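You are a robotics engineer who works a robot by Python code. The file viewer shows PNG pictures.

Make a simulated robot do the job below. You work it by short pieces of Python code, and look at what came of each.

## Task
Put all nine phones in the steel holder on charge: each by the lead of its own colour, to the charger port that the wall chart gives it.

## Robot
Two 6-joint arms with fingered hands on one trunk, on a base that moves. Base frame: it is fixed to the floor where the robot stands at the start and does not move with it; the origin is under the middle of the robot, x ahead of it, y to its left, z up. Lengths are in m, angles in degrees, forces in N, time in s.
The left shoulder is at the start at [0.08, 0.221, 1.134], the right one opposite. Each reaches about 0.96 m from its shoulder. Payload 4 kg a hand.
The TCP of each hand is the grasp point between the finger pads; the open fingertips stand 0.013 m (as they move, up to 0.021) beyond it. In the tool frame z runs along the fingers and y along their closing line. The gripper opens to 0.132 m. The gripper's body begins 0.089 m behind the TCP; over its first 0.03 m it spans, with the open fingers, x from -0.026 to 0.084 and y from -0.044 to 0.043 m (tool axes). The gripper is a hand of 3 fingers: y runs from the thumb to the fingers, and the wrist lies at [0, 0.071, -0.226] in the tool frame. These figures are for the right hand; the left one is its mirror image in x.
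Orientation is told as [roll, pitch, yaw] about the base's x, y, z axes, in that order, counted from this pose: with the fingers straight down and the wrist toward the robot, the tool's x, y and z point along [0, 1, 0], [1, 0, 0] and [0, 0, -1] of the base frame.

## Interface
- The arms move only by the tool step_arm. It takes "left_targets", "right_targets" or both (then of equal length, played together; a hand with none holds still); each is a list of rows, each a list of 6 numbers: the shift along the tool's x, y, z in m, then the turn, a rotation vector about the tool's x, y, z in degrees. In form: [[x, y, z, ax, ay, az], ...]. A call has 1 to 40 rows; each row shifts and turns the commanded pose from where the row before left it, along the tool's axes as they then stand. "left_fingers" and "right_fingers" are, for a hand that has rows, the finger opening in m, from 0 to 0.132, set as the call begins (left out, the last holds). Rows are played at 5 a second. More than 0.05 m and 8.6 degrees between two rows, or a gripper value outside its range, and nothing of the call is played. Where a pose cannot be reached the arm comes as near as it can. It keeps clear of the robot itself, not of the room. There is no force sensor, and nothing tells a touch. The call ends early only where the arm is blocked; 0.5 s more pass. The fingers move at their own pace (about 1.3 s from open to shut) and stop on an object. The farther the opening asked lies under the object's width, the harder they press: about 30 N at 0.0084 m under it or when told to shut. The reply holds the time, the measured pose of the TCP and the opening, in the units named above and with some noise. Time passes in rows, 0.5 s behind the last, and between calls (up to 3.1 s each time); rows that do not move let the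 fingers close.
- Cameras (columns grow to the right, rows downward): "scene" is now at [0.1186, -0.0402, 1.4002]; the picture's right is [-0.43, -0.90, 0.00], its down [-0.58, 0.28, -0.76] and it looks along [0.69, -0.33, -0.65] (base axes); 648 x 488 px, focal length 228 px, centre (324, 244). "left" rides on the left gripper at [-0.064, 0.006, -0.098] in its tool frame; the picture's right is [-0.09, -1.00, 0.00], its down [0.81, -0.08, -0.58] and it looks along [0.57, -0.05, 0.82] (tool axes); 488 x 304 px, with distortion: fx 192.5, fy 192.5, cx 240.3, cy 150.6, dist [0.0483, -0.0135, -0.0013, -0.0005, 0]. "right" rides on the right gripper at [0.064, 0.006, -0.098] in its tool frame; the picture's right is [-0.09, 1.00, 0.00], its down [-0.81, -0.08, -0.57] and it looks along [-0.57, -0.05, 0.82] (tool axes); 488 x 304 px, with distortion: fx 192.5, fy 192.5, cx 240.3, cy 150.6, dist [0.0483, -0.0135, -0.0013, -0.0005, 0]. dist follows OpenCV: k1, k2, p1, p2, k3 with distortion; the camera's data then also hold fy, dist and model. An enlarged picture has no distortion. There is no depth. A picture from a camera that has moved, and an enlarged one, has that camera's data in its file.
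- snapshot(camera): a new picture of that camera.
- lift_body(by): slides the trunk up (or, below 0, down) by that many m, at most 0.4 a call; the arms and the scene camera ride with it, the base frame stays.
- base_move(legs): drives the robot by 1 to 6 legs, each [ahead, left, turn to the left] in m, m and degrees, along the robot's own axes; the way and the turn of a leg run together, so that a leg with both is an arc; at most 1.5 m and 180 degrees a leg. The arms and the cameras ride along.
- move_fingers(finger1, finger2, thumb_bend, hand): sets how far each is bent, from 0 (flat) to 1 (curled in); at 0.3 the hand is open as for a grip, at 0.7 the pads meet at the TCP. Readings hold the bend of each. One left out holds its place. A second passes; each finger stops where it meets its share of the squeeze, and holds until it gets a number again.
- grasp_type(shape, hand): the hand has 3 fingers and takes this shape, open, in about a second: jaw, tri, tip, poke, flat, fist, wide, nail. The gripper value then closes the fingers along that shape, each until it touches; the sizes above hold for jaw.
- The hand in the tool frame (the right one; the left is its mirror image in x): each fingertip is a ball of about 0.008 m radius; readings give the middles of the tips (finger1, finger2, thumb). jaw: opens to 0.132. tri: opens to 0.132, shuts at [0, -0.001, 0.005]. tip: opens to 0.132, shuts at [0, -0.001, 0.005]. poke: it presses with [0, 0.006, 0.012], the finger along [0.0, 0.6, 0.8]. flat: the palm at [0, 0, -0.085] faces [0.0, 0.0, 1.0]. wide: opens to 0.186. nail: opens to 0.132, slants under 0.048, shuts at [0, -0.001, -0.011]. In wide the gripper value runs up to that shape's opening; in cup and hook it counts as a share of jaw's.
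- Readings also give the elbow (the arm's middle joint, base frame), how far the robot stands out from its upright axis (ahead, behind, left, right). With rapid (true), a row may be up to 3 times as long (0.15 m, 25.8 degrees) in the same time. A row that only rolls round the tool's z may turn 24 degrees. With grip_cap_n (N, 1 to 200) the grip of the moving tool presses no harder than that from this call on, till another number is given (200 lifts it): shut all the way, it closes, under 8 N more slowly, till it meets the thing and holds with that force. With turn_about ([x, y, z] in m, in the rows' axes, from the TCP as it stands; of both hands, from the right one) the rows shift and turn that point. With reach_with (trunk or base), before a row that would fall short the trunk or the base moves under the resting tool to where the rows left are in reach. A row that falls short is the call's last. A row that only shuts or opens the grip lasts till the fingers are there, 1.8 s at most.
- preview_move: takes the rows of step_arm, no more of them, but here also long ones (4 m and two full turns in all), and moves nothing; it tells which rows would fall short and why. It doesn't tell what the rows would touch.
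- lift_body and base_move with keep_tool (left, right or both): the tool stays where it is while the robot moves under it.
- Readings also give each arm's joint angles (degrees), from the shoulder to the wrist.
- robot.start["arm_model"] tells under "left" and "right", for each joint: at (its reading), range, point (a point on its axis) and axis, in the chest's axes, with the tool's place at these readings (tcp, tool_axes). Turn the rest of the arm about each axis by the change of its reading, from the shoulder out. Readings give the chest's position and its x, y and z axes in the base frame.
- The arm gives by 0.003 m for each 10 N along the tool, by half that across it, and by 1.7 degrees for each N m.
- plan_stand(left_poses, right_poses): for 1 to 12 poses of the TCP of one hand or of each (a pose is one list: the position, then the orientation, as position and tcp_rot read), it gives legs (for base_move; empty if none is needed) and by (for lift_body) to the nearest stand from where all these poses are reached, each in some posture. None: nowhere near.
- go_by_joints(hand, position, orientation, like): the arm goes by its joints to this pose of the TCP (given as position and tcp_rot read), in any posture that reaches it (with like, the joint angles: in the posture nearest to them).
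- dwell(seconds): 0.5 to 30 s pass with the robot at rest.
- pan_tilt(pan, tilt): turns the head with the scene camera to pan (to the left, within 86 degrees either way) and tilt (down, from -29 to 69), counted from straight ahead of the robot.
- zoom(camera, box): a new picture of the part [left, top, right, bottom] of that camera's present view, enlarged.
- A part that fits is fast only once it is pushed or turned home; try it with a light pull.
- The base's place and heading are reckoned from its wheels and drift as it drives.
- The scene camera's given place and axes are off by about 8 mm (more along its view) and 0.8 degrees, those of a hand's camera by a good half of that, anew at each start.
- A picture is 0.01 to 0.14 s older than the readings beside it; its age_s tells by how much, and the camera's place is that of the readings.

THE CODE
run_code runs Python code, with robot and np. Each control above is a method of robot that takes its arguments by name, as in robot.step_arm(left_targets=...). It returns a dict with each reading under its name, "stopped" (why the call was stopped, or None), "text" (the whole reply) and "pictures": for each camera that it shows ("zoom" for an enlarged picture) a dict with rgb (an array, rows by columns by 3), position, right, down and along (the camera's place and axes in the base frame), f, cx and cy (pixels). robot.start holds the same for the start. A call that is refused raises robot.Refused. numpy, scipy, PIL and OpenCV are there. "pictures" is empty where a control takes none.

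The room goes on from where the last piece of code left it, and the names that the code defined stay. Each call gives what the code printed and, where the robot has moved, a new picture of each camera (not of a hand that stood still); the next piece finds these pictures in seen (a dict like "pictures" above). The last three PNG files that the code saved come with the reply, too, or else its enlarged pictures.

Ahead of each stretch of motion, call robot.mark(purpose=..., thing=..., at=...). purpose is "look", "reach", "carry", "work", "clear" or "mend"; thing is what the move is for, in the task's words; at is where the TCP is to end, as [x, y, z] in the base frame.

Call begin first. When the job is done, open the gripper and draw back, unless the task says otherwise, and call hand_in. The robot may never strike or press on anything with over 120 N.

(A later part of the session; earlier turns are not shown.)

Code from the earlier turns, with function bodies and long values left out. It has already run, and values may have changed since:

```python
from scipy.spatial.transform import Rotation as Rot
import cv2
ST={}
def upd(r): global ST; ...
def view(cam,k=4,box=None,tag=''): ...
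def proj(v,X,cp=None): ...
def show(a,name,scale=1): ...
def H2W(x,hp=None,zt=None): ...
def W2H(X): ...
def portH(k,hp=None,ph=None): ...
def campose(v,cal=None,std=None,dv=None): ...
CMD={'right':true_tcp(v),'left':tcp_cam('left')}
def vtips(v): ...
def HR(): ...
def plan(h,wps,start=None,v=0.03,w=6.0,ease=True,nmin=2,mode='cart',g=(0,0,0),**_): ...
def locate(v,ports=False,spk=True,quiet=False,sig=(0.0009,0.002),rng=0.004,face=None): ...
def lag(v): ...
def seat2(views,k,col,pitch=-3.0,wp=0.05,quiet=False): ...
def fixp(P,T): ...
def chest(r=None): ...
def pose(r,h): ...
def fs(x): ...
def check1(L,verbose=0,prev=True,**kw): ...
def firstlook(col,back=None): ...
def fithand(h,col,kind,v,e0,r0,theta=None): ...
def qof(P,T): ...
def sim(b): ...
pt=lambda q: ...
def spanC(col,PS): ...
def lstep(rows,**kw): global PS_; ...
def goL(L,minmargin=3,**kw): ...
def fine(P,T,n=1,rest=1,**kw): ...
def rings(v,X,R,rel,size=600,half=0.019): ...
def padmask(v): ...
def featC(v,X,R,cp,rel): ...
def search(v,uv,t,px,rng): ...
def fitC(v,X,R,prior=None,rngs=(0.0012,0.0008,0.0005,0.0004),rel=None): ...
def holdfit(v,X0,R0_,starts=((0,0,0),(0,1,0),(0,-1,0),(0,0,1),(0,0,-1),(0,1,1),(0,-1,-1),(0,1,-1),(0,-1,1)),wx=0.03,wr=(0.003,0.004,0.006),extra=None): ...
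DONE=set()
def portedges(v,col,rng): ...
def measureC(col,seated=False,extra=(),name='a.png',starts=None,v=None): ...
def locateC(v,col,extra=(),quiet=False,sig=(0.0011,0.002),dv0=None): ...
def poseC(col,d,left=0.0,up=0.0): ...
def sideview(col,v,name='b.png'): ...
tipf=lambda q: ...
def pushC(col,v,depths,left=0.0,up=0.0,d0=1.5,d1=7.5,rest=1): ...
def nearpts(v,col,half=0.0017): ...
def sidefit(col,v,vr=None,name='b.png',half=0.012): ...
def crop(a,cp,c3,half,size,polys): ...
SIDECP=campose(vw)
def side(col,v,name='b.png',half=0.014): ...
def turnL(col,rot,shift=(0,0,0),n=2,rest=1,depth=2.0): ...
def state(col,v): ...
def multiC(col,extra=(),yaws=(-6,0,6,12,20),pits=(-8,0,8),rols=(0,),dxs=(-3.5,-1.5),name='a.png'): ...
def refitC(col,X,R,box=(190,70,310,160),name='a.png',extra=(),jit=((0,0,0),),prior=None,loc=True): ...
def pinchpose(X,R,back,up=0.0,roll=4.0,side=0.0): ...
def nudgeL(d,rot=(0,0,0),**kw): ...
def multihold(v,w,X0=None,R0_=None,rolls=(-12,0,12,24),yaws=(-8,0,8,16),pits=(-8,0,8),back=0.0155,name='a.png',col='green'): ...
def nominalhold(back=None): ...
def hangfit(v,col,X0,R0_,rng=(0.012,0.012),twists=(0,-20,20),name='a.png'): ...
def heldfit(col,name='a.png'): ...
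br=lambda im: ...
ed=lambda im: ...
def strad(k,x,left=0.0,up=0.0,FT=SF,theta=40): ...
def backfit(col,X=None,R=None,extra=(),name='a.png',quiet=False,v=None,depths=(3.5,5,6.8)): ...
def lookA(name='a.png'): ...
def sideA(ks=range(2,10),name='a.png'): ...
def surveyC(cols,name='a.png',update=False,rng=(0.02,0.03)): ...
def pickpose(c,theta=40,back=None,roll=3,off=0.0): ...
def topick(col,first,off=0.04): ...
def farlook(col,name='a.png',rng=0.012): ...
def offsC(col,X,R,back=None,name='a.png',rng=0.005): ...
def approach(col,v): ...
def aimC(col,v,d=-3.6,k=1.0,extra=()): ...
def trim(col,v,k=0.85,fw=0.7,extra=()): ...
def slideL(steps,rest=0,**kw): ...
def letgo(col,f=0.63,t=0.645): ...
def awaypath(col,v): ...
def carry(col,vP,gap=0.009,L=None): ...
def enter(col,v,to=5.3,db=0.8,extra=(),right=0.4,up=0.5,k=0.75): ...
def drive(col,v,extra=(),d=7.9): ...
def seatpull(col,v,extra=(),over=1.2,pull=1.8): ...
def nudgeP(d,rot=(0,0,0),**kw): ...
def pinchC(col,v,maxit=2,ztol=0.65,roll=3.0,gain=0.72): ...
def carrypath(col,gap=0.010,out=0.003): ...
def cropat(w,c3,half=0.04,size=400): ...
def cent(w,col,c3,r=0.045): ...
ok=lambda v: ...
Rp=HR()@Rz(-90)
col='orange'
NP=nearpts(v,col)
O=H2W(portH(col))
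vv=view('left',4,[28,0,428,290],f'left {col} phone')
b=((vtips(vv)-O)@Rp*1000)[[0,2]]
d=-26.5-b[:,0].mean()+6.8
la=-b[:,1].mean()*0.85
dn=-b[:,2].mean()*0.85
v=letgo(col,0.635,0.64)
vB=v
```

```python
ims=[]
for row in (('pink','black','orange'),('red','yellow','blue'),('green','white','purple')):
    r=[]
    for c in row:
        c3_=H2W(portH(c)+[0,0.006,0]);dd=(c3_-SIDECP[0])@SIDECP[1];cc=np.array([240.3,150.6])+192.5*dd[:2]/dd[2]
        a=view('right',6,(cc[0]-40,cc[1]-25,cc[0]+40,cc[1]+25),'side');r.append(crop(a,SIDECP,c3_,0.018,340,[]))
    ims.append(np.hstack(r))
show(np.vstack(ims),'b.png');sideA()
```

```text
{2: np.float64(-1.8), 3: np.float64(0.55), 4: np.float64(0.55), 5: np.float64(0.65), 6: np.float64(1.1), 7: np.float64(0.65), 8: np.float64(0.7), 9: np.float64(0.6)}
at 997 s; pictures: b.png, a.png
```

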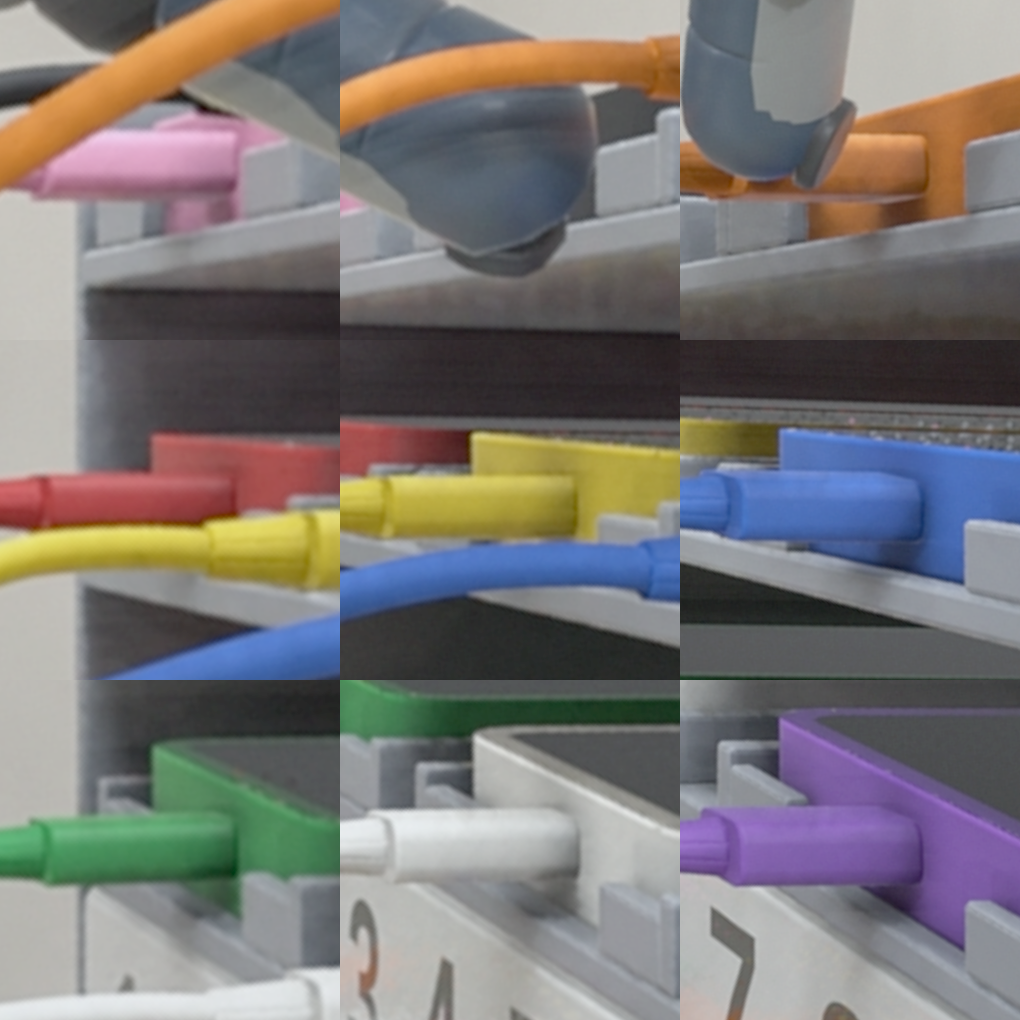

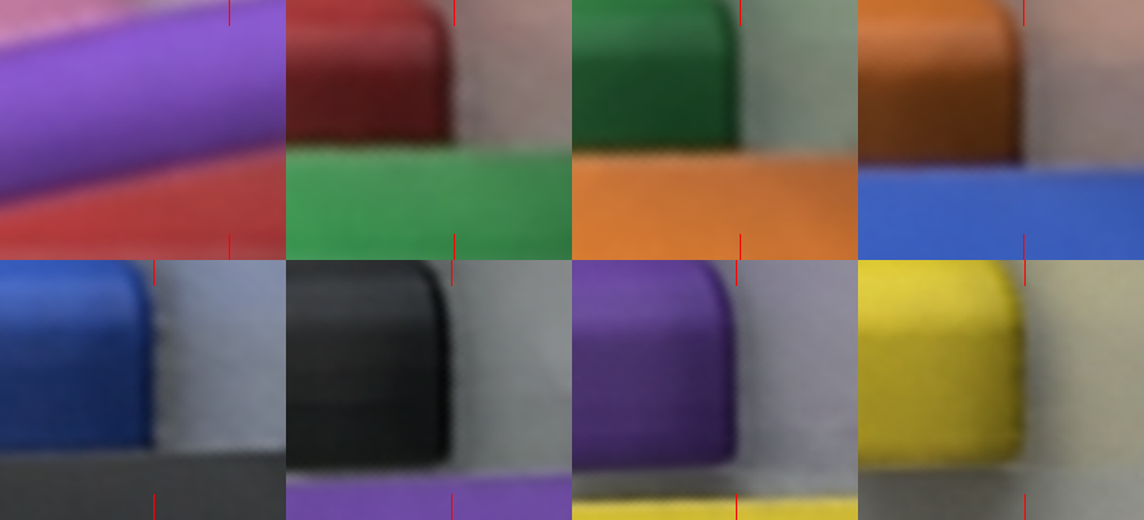

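```python
vv=view('left',4,[28,0,428,290],'final');locateC(vv,'orange',NP,quiet=True);cp=campose(vv);print(W2H(cp[0]).round(3));ims=[]
for i in (5,6,7,8):
    c3_=H2W(portH(f'p{i}')+[0,0.003,0.004]);dd=(c3_-cp[0])@cp[1];cc=np.array([240.3,150.6])+192.5*dd[:2]/dd[2]
    box=np.array([cc[0]-40,max(0,cc[1]-25),cc[0]+40,max(0,cc[1]-25)+50]);print(i,cc.round(0))
    try:
        a=view('left',6,tuple(box),'top A');a['dv']=vv['dv'];ca=campose(a)
        us=np.arange(0.014,-0.014,-0.00006);ws=np.arange(-0.008,0.014,0.00006)
        G=H2W(portH(f'p{i}')+[0,0,0.004])+us[None,:,None]*HR()[:,0]+ws[:,None,None]*HR()[:,1];uv=proj(a,G.reshape(-1,3),ca).reshape(len(ws),len(us),2).astype(np.float32)-0.5
        im=cv2.remap(a['rgb'],uv[...,0],uv[...,1],cv2.INTER_CUBIC);j=np.argmin(abs(ws));im[j,:25]=(255,0,0);im[j,-25:]=(255,0,0);ims.append(im)
    except Exception as e: print(e)
show(np.vstack([np.hstack(ims[:2]),np.hstack(ims[2:4])]) if len(ims)==4 else np.hstack(ims),'a.png')
```

```text
[-0.14   0.118  0.222]
5 [350.  96.]
6 [335.  75.]
7 [318.  52.]
8 [298.  25.]
at 997 s; pictures: a.png
```

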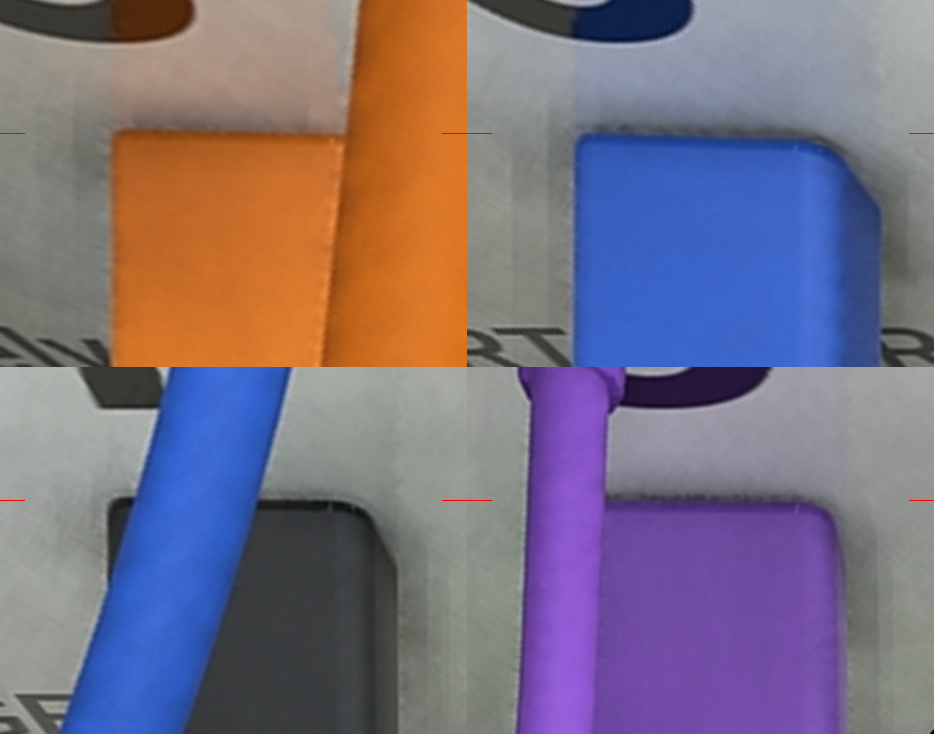

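```python
A_,first=awaypath('orange',vB);T=first[1]
Tend=Rot.from_rotvec([0,0,np.radians(8)]).as_matrix()@T
mid=(H2W([-0.075,0.105,0.245]),T);end=(H2W([0.05,0.18,0.27]),Tend)
L=A_+[first,mid,end];PS=check1(L,v=0.03,w=7,mode='hyb',verbose=2)
rows,_,_=plan('left',L,start=CMD['left'],v=0.03,w=7,mode='hyb');rows=list(rows)
k=[i for i,p in enumerate(PS) if W2H(p[0])[2]>0.238][0]+1;print(k,len(rows))
robot.mark(purpose='clear',thing='left hand away from the leads and the holder',at=end[0].round(3).tolist())
lstep(rows[:k]);lstep(rows[k:],left_fingers=0.132)
print(ST['left_gripper_width'],ST['right_gripper_width'],ST['left_bend'],W2H(pose(ST,'left')[0]).round(3))
```

```text
left 11 rows margin 2 jump 7 {'wall': (213, 0), 'holder': (31, 0), 'table': (176, 0), 'desk': (294, 10), 'body': (127, 10)} right arm 110 end q [ -56.   -4.  123.  -34. -113.  -38.]
     0 [-0.1    0.03   0.184] [-68.  19.  79. -32. -98. -23.]
     2 [-0.101  0.074  0.209] [ -70.   13.   92.  -32. -104.  -25.]
     4 [-0.072  0.108  0.246] [ -69.    8.  105.  -34. -110.  -30.]
     6 [-0.028  0.139  0.262] [ -65.    2.  114.  -34. -112.  -35.]
     8 [0.025 0.168 0.269] [ -59.   -3.  121.  -34. -113.  -37.]
     10 [0.05 0.18 0.27] [ -56.   -4.  123.  -34. -113.  -38.]
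5 11
0.1316 0.1319 [0.3, 0.3, 0.28] [0.049 0.177 0.267]
at 1000 s; pictures: scene, left
```

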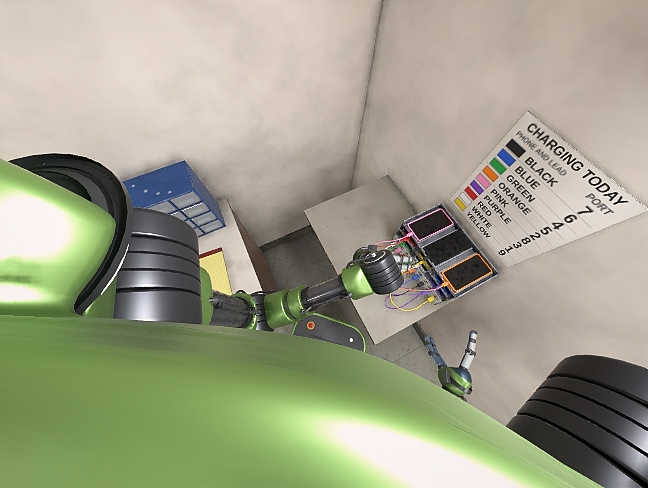

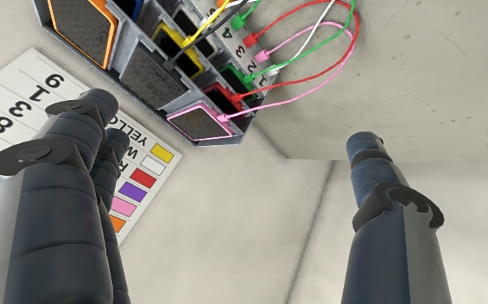

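```python
a=view('left',6,(150,0,310,135),'final L');show(a['rgb'][::-1,::-1],'a.png')
s1=view('scene',5,(445,105,648,270),'chart');show(s1['rgb'],'b.png')
a2=view('right',4,(28,0,460,300),'final R');show(cv2.resize(a2['rgb'],None,fx=0.7,fy=0.7,interpolation=cv2.INTER_AREA),'c.png')
```

```text
at 1000 s; pictures: a.png, b.png, c.png
```

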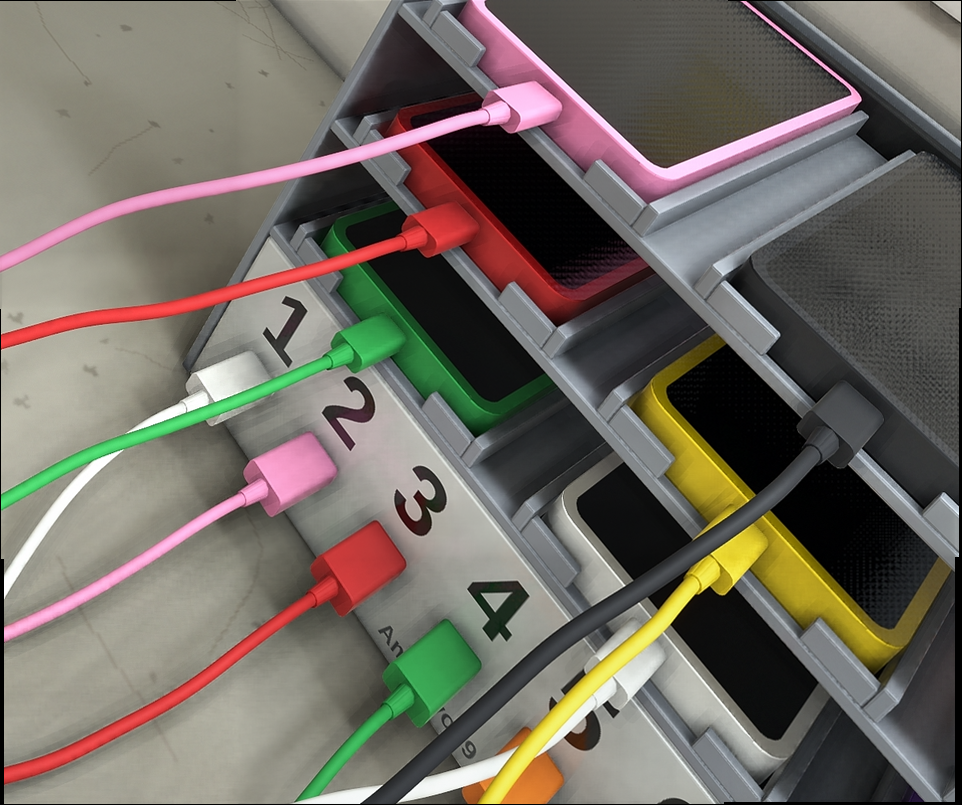

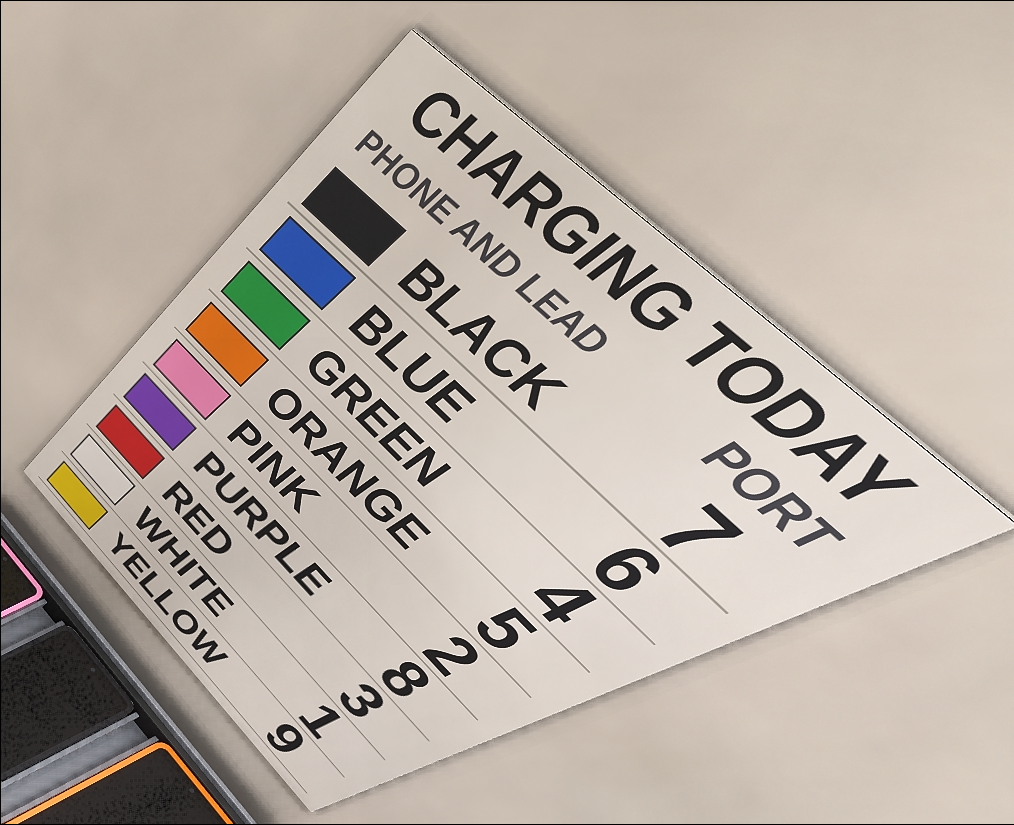

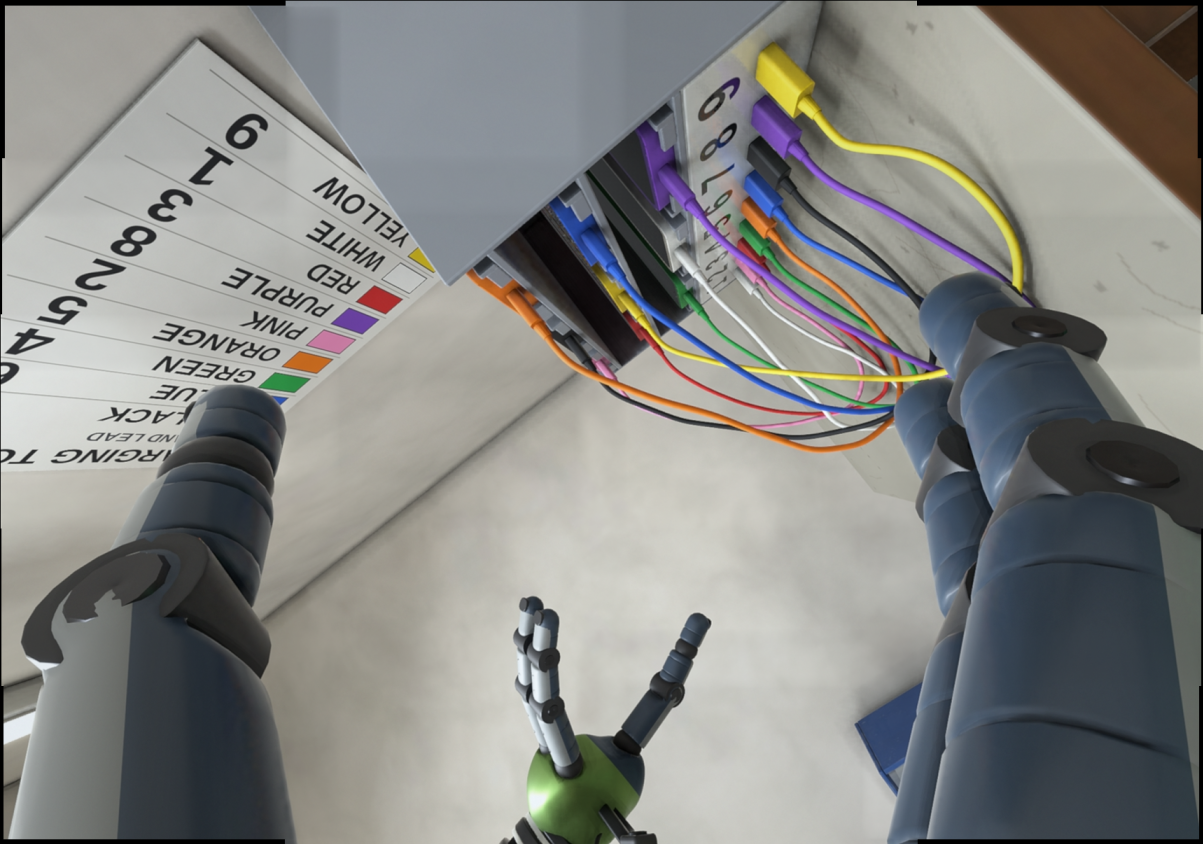

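```python
r=[]
for c in ('pink','black','orange'):
    c3_=H2W(portH(c)+[0,0.006,0]);dd=(c3_-SIDECP[0])@SIDECP[1];cc=np.array([240.3,150.6])+192.5*dd[:2]/dd[2]
    a3=view('right',6,(cc[0]-40,cc[1]-25,cc[0]+40,cc[1]+25),'side');r.append(crop(a3,SIDECP,c3_,0.018,380,[]))
show(np.hstack(r),'b.png')
a['dv']=np.zeros(6)
try: locate(a,quiet=True)
except Exception as e: print(e)
ca=campose(a);ims=[]
for i in (1,2,3,4):
    us=np.arange(0.016,-0.016,-0.0001);ws=np.arange(-0.008,0.028,0.0001)
    G=H2W(portH(f'p{i}')+[0,0,0.004])+us[None,:,None]*HR()[:,0]+ws[:,None,None]*HR()[:,1];uv=proj(a,G.reshape(-1,3),ca).reshape(len(ws),len(us),2).astype(np.float32)-0.5
    im=cv2.remap(a['rgb'],uv[...,0],uv[...,1],cv2.INTER_CUBIC);j=np.argmin(abs(ws));im[j,:60]=(255,0,0);im[j,-60:]=(255,0,0);ims.append(im)
show(np.hstack(ims),'a.png')
for h in ('left','right'):
    P_,T_=pose(ST,h);print(h,[W2H(P_+T_@np.array(t)).round(3).tolist() for t in ST[h+'_fingertips']])
```

```text
left [[-0.011, 0.139, 0.288], [0.006, 0.127, 0.301], [0.102, 0.218, 0.233]]
right [[-0.241, 0.12, 0.085], [-0.226, 0.135, 0.097], [-0.258, 0.049, 0.215]]
at 1000 s; pictures: b.png, a.png
```

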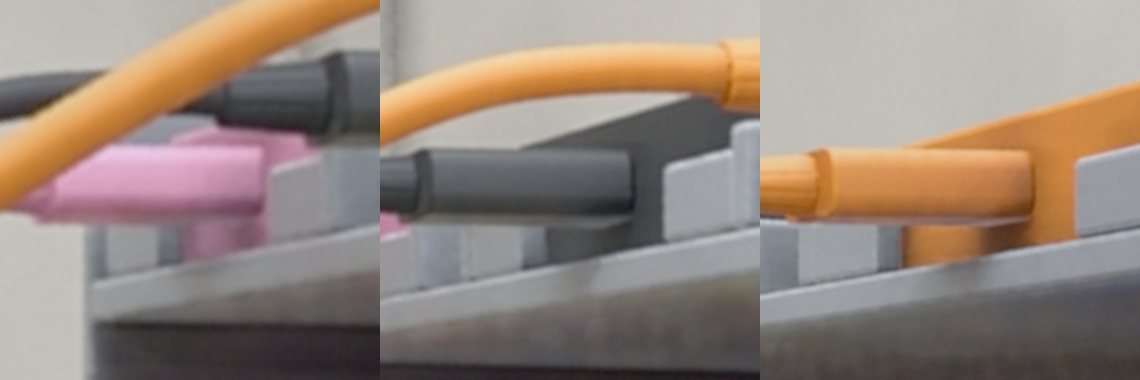

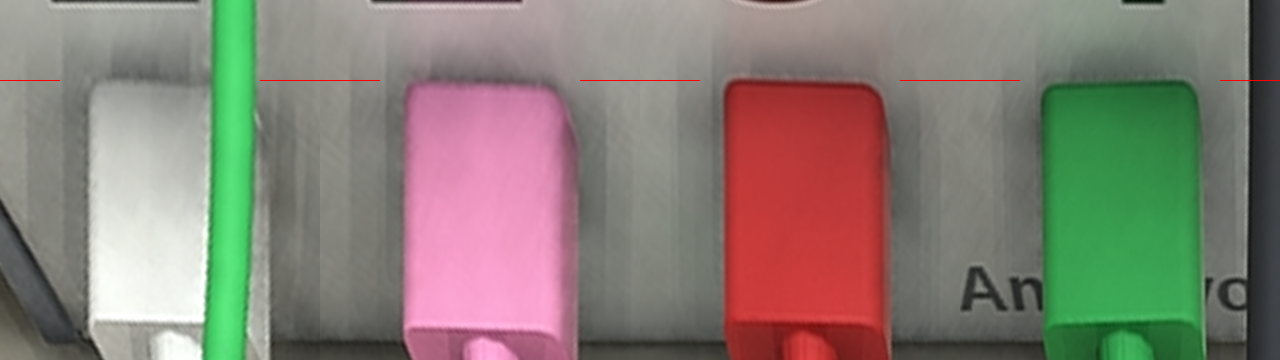

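Request:
hand_in()

```text
Handed in.
```

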